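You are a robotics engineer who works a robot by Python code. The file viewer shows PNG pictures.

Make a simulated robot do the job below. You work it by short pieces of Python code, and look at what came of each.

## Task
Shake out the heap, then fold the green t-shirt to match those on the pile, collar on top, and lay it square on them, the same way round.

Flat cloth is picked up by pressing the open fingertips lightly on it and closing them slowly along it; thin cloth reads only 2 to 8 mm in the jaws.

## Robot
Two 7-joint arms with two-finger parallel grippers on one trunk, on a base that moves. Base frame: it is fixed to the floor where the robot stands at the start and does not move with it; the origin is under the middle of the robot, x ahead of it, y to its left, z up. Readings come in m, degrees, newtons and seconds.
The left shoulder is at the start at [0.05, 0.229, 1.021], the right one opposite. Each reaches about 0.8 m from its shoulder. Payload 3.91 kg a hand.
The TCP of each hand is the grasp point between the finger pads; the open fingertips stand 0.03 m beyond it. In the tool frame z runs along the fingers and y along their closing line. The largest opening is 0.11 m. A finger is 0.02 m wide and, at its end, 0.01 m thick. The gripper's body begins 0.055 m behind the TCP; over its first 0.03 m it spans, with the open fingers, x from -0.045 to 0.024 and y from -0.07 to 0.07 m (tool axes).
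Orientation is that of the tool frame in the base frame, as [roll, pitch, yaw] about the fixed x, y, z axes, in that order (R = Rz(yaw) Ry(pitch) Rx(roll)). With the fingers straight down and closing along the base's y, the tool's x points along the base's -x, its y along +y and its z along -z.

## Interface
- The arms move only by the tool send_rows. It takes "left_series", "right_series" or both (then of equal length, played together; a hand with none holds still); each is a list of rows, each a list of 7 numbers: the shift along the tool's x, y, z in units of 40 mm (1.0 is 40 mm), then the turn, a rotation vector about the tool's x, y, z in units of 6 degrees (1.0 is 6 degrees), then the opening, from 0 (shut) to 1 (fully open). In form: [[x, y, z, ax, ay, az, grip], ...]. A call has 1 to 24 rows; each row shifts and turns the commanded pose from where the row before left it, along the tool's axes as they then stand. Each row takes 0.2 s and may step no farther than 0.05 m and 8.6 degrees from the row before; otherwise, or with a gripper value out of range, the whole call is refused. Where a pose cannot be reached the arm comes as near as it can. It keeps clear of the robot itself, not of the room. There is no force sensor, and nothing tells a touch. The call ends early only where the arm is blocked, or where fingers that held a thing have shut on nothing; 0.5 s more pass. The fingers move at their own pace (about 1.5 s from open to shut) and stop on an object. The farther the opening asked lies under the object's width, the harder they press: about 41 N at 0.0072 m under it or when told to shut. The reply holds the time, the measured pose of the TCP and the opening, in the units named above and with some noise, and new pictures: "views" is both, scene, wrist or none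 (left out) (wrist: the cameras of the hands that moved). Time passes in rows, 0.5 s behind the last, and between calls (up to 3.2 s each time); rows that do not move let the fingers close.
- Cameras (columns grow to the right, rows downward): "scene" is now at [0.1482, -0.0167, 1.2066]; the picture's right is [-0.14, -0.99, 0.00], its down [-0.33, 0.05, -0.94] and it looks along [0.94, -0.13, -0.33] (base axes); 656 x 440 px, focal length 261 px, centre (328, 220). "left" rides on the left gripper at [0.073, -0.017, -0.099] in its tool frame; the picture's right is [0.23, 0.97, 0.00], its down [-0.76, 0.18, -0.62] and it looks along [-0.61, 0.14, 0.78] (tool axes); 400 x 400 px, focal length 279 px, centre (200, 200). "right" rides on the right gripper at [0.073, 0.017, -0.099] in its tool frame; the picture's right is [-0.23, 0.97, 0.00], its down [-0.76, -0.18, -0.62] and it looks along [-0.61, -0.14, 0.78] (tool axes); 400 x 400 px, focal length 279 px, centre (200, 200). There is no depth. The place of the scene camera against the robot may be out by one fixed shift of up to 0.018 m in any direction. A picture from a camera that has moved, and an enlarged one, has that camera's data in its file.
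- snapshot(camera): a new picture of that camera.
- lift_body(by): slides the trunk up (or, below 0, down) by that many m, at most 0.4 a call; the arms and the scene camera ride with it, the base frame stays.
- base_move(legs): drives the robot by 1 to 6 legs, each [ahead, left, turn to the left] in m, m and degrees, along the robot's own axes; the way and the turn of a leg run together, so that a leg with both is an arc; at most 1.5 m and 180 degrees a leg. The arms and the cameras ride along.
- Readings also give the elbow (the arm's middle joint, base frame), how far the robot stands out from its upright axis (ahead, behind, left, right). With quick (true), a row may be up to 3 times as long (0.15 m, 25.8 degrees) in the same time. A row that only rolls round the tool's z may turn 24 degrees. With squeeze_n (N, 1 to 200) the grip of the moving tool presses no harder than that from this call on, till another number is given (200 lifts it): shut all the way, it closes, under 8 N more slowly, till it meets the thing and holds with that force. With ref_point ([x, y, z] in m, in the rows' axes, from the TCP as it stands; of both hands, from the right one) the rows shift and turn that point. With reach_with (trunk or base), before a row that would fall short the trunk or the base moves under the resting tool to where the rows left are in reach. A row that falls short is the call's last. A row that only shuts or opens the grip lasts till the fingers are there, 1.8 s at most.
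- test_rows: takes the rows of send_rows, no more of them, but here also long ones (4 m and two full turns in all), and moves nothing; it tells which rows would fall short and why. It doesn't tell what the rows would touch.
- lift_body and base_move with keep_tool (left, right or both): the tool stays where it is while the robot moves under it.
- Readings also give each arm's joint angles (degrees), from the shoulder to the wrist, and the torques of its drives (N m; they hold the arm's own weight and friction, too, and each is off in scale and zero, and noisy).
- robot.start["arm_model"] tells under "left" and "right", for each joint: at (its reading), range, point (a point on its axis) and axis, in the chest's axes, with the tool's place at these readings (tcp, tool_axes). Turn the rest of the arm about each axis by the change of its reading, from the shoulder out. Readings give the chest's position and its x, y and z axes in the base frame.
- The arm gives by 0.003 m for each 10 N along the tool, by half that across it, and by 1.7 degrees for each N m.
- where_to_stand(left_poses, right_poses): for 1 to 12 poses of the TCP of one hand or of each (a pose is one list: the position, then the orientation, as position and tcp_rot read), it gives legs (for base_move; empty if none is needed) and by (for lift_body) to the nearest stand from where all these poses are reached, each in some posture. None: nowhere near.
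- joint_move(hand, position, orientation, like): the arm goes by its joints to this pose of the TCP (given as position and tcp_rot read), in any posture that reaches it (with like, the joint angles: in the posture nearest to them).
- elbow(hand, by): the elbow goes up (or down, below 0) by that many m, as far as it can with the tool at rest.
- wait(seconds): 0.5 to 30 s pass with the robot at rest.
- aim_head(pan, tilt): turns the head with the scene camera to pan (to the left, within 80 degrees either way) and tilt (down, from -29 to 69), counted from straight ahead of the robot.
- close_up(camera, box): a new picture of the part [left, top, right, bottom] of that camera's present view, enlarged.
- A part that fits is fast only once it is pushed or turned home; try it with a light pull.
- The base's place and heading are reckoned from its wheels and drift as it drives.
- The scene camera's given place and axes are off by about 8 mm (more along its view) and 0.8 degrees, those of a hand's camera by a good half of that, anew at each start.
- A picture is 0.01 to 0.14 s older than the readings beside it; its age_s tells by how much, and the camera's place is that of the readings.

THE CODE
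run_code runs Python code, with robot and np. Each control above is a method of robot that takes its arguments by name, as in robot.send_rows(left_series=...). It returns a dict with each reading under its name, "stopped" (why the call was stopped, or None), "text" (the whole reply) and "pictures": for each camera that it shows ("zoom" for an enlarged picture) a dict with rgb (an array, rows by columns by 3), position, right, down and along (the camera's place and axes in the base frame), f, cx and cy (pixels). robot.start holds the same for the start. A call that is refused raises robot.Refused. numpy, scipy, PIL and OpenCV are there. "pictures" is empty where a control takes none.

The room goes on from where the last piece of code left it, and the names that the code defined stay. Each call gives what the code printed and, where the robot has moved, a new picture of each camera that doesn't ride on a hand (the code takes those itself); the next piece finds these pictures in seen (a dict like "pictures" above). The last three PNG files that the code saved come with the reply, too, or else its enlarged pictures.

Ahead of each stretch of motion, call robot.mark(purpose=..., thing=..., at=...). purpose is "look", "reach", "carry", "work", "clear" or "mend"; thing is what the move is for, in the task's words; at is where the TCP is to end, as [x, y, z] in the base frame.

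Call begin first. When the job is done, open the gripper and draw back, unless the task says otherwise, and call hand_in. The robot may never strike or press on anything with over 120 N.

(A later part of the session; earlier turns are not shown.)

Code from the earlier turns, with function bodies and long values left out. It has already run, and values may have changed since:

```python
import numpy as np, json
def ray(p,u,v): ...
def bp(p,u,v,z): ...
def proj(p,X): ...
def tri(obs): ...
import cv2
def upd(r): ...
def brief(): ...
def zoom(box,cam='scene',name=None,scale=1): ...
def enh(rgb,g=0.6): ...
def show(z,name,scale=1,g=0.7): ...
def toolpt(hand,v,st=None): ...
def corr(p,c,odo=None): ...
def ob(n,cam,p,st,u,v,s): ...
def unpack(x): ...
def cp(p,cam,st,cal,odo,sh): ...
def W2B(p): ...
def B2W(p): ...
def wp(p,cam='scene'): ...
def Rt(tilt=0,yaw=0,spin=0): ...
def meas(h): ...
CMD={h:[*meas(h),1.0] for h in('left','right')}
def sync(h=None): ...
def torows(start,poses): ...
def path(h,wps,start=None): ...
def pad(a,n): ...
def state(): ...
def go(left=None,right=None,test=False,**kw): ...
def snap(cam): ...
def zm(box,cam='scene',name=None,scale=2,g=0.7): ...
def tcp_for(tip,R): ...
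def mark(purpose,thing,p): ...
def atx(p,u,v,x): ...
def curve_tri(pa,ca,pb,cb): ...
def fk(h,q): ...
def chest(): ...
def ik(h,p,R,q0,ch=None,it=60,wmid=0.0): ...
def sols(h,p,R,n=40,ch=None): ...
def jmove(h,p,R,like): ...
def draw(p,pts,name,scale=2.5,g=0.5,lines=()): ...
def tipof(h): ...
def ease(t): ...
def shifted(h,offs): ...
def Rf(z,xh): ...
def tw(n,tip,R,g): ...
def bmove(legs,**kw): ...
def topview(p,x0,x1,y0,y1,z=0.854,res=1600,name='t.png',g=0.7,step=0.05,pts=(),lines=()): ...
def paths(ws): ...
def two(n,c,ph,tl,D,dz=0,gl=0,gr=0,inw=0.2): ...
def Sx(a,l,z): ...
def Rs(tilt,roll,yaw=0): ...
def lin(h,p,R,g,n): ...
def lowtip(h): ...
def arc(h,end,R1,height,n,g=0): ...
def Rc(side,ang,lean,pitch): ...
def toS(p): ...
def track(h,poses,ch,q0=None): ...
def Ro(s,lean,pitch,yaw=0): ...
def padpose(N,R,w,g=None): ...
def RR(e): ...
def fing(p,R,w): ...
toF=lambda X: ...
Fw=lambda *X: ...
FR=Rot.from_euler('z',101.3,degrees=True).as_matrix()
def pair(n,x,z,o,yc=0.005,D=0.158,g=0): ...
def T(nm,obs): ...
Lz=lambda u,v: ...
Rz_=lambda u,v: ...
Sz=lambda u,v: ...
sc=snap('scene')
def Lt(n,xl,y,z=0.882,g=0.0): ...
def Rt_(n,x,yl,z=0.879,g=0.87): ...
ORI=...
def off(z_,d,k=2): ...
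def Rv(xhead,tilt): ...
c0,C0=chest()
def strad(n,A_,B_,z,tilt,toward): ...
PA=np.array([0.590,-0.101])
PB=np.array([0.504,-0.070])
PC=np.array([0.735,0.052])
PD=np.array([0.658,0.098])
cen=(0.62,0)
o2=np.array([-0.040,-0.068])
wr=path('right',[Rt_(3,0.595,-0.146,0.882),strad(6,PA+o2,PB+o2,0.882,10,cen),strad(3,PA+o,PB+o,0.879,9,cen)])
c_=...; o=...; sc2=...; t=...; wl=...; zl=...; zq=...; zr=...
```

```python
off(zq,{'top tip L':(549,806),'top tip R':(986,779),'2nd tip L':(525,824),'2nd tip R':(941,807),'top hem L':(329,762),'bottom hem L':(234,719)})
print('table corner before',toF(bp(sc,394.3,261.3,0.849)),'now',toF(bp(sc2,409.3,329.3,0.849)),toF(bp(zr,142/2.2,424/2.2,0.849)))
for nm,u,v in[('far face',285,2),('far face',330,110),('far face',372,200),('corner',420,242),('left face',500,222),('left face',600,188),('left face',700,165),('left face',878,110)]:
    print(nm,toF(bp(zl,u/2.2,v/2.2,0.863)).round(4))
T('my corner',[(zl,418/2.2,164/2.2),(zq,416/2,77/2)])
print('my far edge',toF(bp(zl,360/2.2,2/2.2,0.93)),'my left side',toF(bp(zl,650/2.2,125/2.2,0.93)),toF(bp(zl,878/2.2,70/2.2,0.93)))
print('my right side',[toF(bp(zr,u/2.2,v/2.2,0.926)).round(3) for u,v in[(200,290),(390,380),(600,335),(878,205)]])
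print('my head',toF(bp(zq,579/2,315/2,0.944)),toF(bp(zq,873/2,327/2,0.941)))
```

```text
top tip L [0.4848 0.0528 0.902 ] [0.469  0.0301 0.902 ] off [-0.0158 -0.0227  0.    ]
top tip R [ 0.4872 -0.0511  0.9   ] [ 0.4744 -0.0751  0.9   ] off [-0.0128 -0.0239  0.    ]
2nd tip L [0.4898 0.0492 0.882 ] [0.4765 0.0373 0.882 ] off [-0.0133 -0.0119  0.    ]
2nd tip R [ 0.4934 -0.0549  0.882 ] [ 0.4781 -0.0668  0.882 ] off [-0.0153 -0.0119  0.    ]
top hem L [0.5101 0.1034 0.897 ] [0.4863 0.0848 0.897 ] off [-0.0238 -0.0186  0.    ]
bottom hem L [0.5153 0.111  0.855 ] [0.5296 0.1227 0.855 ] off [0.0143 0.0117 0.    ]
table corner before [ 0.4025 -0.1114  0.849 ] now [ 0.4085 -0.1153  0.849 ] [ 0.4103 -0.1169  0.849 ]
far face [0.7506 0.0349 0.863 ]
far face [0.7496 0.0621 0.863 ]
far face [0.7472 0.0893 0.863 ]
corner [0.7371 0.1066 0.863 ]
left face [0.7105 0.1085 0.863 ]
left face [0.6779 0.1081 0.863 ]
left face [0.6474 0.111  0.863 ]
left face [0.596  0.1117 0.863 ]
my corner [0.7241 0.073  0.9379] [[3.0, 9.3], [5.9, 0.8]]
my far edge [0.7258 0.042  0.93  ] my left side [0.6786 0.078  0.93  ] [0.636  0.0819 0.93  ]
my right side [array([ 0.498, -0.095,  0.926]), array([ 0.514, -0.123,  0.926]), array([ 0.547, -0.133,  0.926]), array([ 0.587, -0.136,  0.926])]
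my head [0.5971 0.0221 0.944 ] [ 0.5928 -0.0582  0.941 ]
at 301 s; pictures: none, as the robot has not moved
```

```python
PA=np.array([0.593,-0.102]);PB=np.array([0.507,-0.071]);PC=np.array([0.7385,0.052]);PD=np.array([0.661,0.099])
o=np.array([0.024,0.024]);e=np.array([0.002,0.002])
wl=path('left',[strad(6,PC+o,PD+o,0.860,3,cen)]);wl+=path('left',[strad(10,PC+e,PD+e,0.860,3,cen)],start=wl[-1])
o=np.array([-0.026,-0.032])
wr=path('right',[strad(6,PA+o,PB+o,0.879,8,cen)]);wr+=path('right',[strad(10,PA-e,PB-e,0.879,8,cen)],start=wr[-1])
t=go(wl,wr,test=True)
if 'every row' in t['text']:
    mark('mend','pile (square the shifted shirts)',wl[-1][0]);go(wl,wr);state()
    zq=zm([int(c_[0]-100),int(c_[1]-70),int(c_[0]+100),int(c_[1]+70)],'scene','a.png',2,0.45)
    zl=snap('left');zr=snap('right');show(zl,'b.png',2.2,0.5);show(zr,'c.png',2.2,0.5)
```

```text
every row is in reach
left pos [ 0.7755 -0.4954  0.8894] err [-2.2  2.  -0.6] rot err 0.8 open 0.09 q [89.6, 16.4, -96.0, 60.1, -84.6, 83.8, -75.0] elbow [ 0.6143 -0.7493  1.107 ]
right pos [ 0.9963 -0.6236  0.9078] err [ 0.8 -1.9 -0.9] rot err 0.9 open 0.0912 q [100.8, 36.9, -105.6, 111.5, -84.6, 70.8, -0.3] elbow [ 1.3099 -0.6861  1.1541]
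t 304.7 stopped None chest [ 0.9638 -1.0513  1.1111] head 99.07229110384975 out [0.64, 0.3, 0.37, 0.46]
at 305 s; pictures: scene, a.png, b.png, c.png
```

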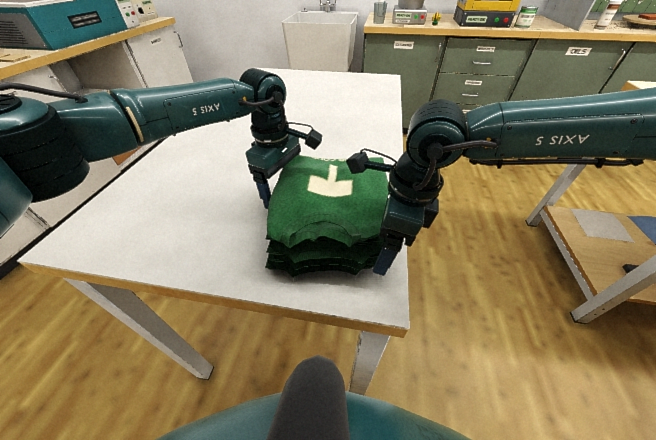

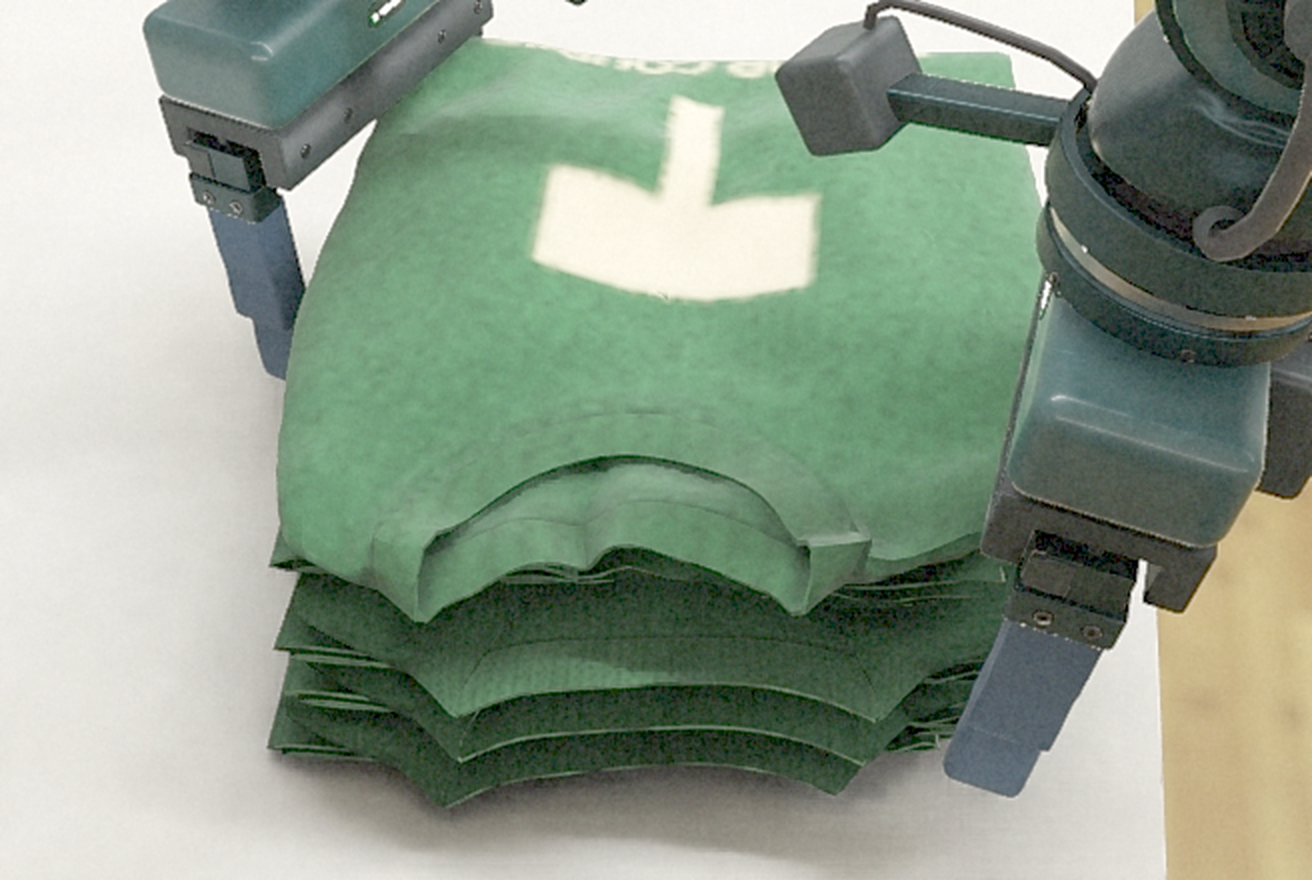

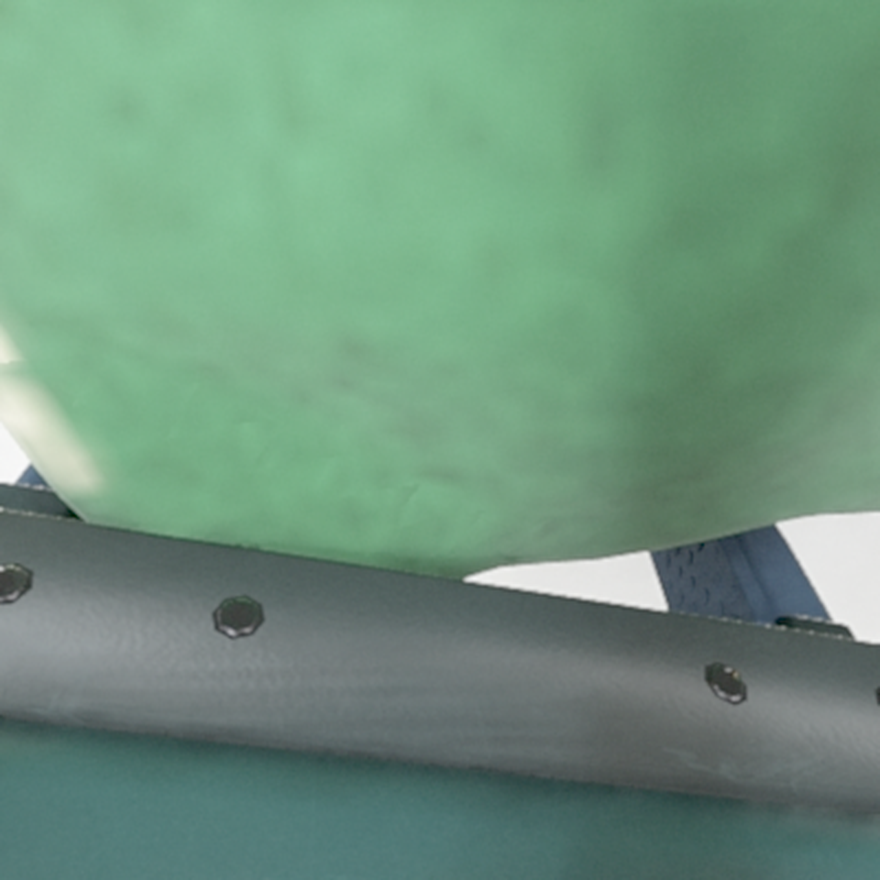

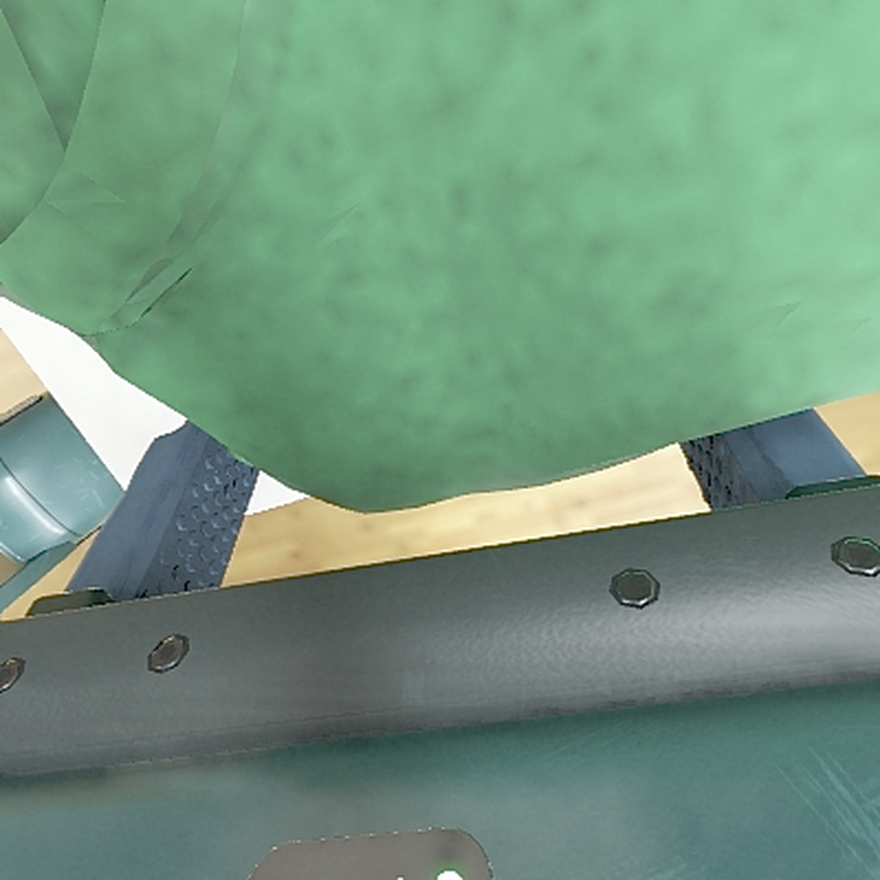

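```python
off(zq,{'top tip L':(457,718),'top tip R':(876,722),'2nd tip L':(461,762),'2nd tip R':(865,767),'bottom tip L':(446,807),'bottom tip R':(836,796),'top hem L':(273,648),'bottom hem L':(267,747)})
o1=np.array([0.030,0.034]);o2=np.array([0.030,0.075])
wl=path('left',[strad(5,PC+o1,PD+o1,0.862,3,cen),strad(4,PC+o2*[1,0.8],PD+o2*[1,0.8],0.94,3,cen),tw(7,Fw(0.63,0.19,1.04),FR@Rt(18,-100),0.9)])
o1=np.array([-0.026,-0.040]);o2=np.array([-0.03,-0.07])
wr=path('right',[strad(5,PA+o1,PB+o1,0.881,8,cen),strad(4,PA+o2,PB+o2,0.94,10,cen),tw(7,Fw(0.56,-0.22,1.04),FR@Rt(18,85),0.9)])
t=go(wl,wr,test=True)
if 'every row' in t['text']:
    mark('clear','pile with the folded green t-shirt',wl[-1][0]);go(wl,wr);state()
    zq=zm([int(c_[0]-105),int(c_[1]-78),int(c_[0]+95),int(c_[1]+62)],'scene','a.png',2,0.5)
    zl=snap('left');zr=snap('right');show(zl,'b.png',2.2,0.5);show(zr,'c.png',2.2,0.5)
```

```text
top tip L [0.4848 0.0528 0.902 ] [0.4949 0.0533 0.902 ] off [0.0101 0.0005 0.    ]
top tip R [ 0.4872 -0.0511  0.9   ] [ 0.4917 -0.0506  0.9   ] off [0.0045 0.0005 0.    ]
2nd tip L [0.4898 0.0492 0.882 ] [0.4953 0.0542 0.882 ] off [0.0055 0.005  0.    ]
2nd tip R [ 0.4934 -0.0549  0.882 ] [ 0.4905 -0.0492  0.882 ] off [-0.0029  0.0057  0.    ]
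bottom tip L [0.4881 0.0602 0.862 ] [0.4947 0.06   0.862 ] off [ 0.0065 -0.0002 -0.    ]
bottom tip R [ 0.4862 -0.0443  0.862 ] [ 0.4947 -0.0436  0.862 ] off [ 0.0086  0.0007 -0.    ]
top hem L [0.5101 0.1034 0.897 ] [0.522  0.1033 0.897 ] off [ 0.0119 -0.0001  0.    ]
bottom hem L [0.5153 0.111  0.855 ] [0.5199 0.112  0.855 ] off [0.0046 0.001  0.    ]
every row is in reach
left pos [ 0.6829 -0.5935  1.068 ] err [-0.2  0.5 -0.5] rot err 0.2 open 0.0992 q [103.8, 45.8, -85.4, 85.2, -66.3, 95.0, -54.4] elbow [ 0.4888 -0.8504  1.1681]
right pos [ 1.1179 -0.5814  1.0689] err [ 0.6 -0.3  0.4] rot err 0.1 open 0.0992 q [112.3, 57.6, -93.4, 102.0, -63.1, 89.0, -40.4] elbow [ 1.4027 -0.7587  1.1799]
t 308.6 stopped None chest [ 0.9637 -1.0514  1.1113] head 99.07229110384975 out [0.56, 0.3, 0.5, 0.54]
at 309 s; pictures: scene, a.png, b.png, c.png
```

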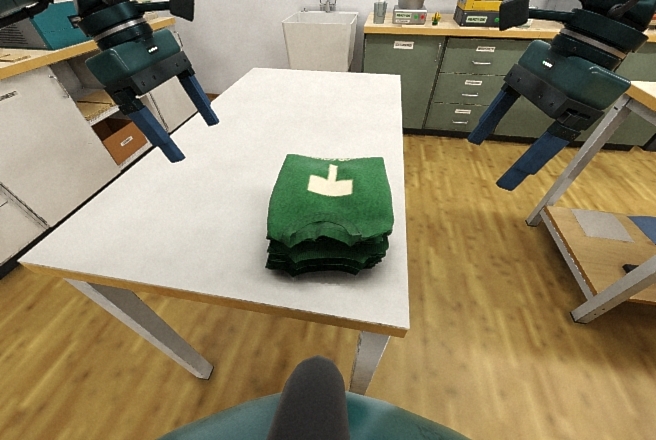

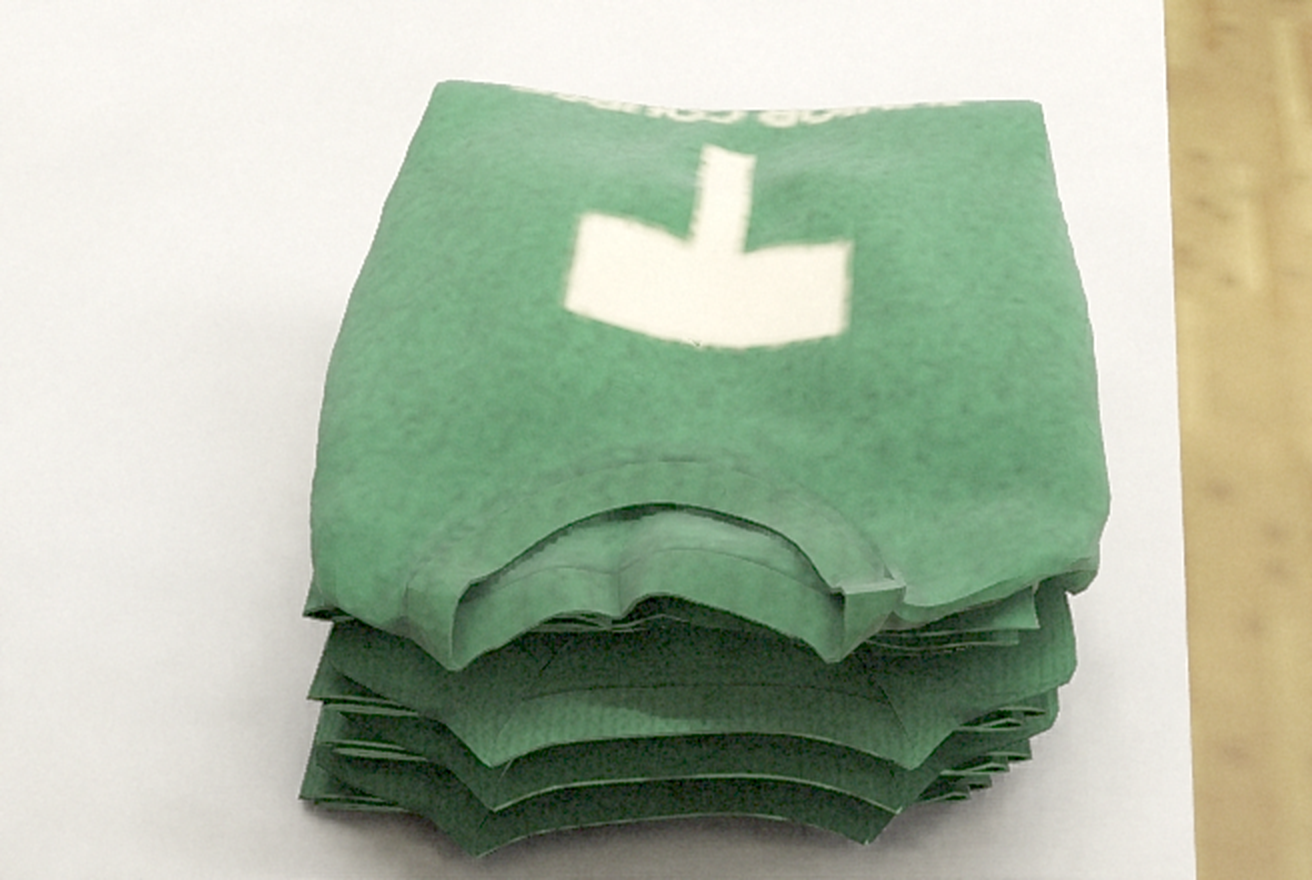

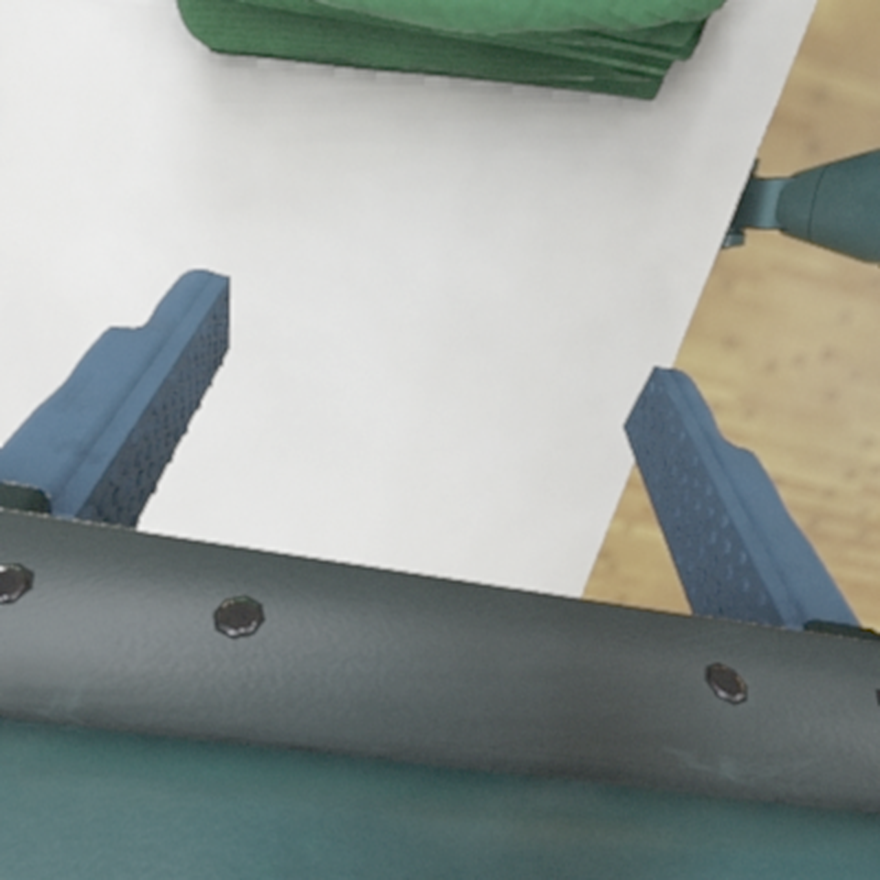

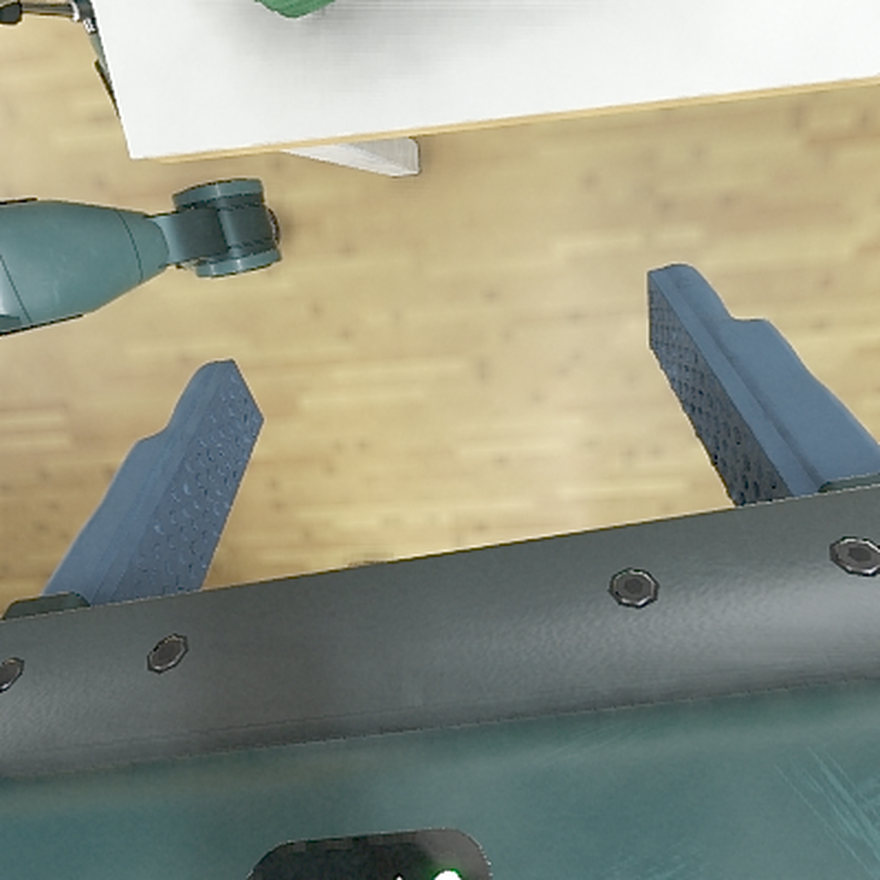

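```python
off(zq,{'top tip L':(489,767),'top tip R':(910,770),'2nd tip L':(494,811),'2nd tip R':(899,814),'bottom tip L':(480,856),'bottom tip R':(868,844),'top hem L':(307,697),'bottom hem L':(300,797)})
G={}
for nm,u,v,z in[('collar tip L',453,670,0.923),('collar tip R',836,663,0.923),('hem L',303,615,0.917),('hem R',1038,628,0.917),('shoulder R',1095,580,0.92),('fold L',438,84,0.94),('fold R',1040,102,0.94),('fold mid',740,108,0.928),('side L',316,420,0.925),('side R',1100,400,0.925),('head near L',563,306,0.944),('head near R',848,330,0.941),('pile shoulder L',328,672,0.903),('pile shoulder R',1074,675,0.903)]:
    G[nm]=toF(bp(zq,u/2,v/2,z));print(nm,G[nm].round(3))
ax=(G['fold L']+G['fold R'])/2-(G['collar tip L']+G['collar tip R'])/2
print('my length',np.linalg.norm(ax[:2]).round(3),'heading',np.degrees(np.arctan2(ax[1],ax[0])).round(1))
zq2=zm([int(c_[0]-105),int(c_[1]-78),int(c_[0]+95),int(c_[1]+62)],'scene')
print('change between two pictures',np.abs(cv2.GaussianBlur(zq2['rgb'].astype(np.float32),(0,0),3)-cv2.GaussianBlur(zq['rgb'].astype(np.float32),(0,0),3)).max())
topview(zq2,0.72,1.04,-0.74,-0.38,z=0.925,res=2400,name='a.png',g=0.6,step=0.02)
```

```text
top tip L [0.4848 0.0528 0.902 ] [0.4955 0.0533 0.902 ] off [0.0106 0.0005 0.    ]
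top tip R [ 0.4872 -0.0511  0.9   ] [ 0.4926 -0.0513  0.9   ] off [ 0.0053 -0.0001  0.    ]
2nd tip L [0.4898 0.0492 0.882 ] [0.4958 0.0539 0.882 ] off [0.006  0.0047 0.    ]
2nd tip R [ 0.4934 -0.0549  0.882 ] [ 0.4916 -0.0499  0.882 ] off [-0.0018  0.005   0.    ]
bottom tip L [0.4881 0.0602 0.862 ] [0.4952 0.0595 0.862 ] off [ 0.007  -0.0007 -0.    ]
bottom tip R [ 0.4862 -0.0443  0.862 ] [ 0.4956 -0.0438  0.862 ] off [ 0.0094  0.0005 -0.    ]
top hem L [0.5101 0.1034 0.897 ] [0.5226 0.1029 0.897 ] off [ 0.0125 -0.0006  0.    ]
bottom hem L [0.5153 0.111  0.855 ] [0.5202 0.1118 0.855 ] off [0.0049 0.0007 0.    ]
collar tip L [0.51  0.061 0.923]
collar tip R [ 0.509 -0.033  0.923]
hem L [0.534 0.102 0.917]
hem R [ 0.523 -0.086  0.917]
shoulder R [ 0.536 -0.103  0.92 ]
fold L [0.749 0.082 0.94 ]
fold R [ 0.73 -0.12  0.94]
fold mid [ 0.749 -0.021  0.928]
side L [0.599 0.106 0.925]
side R [ 0.599 -0.116  0.925]
head near L [0.623 0.036 0.944]
head near R [ 0.614 -0.045  0.941]
pile shoulder L [0.526 0.097 0.903]
pile shoulder R [ 0.519 -0.097  0.903]
my length 0.233 heading -8.2
change between two pictures 2.7440033
at 309 s; pictures: a.png
```

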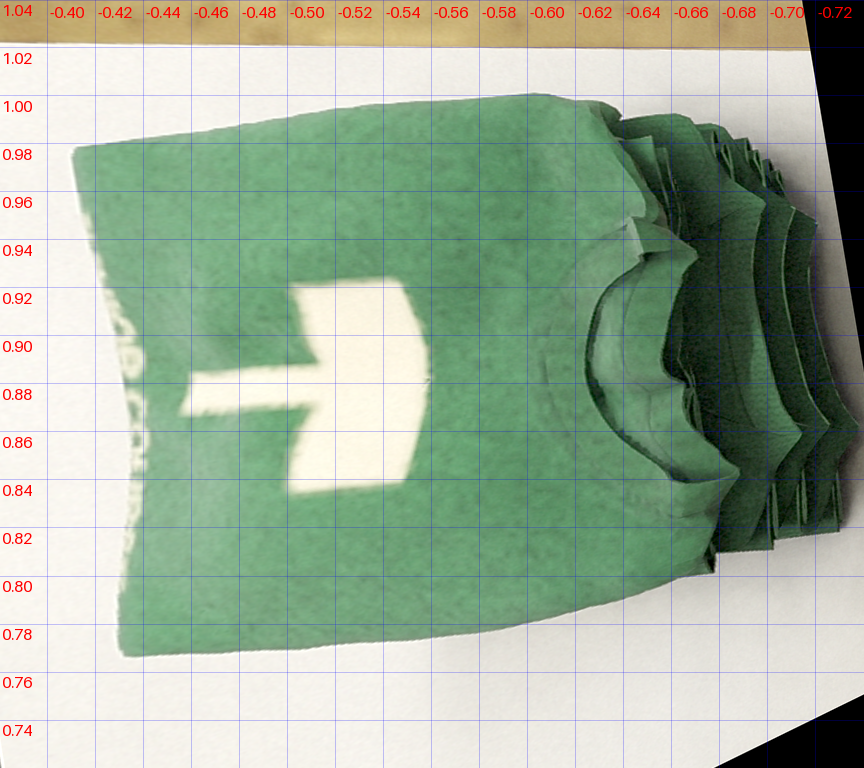

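Request:
hand_in()

```text
Handed in.
```

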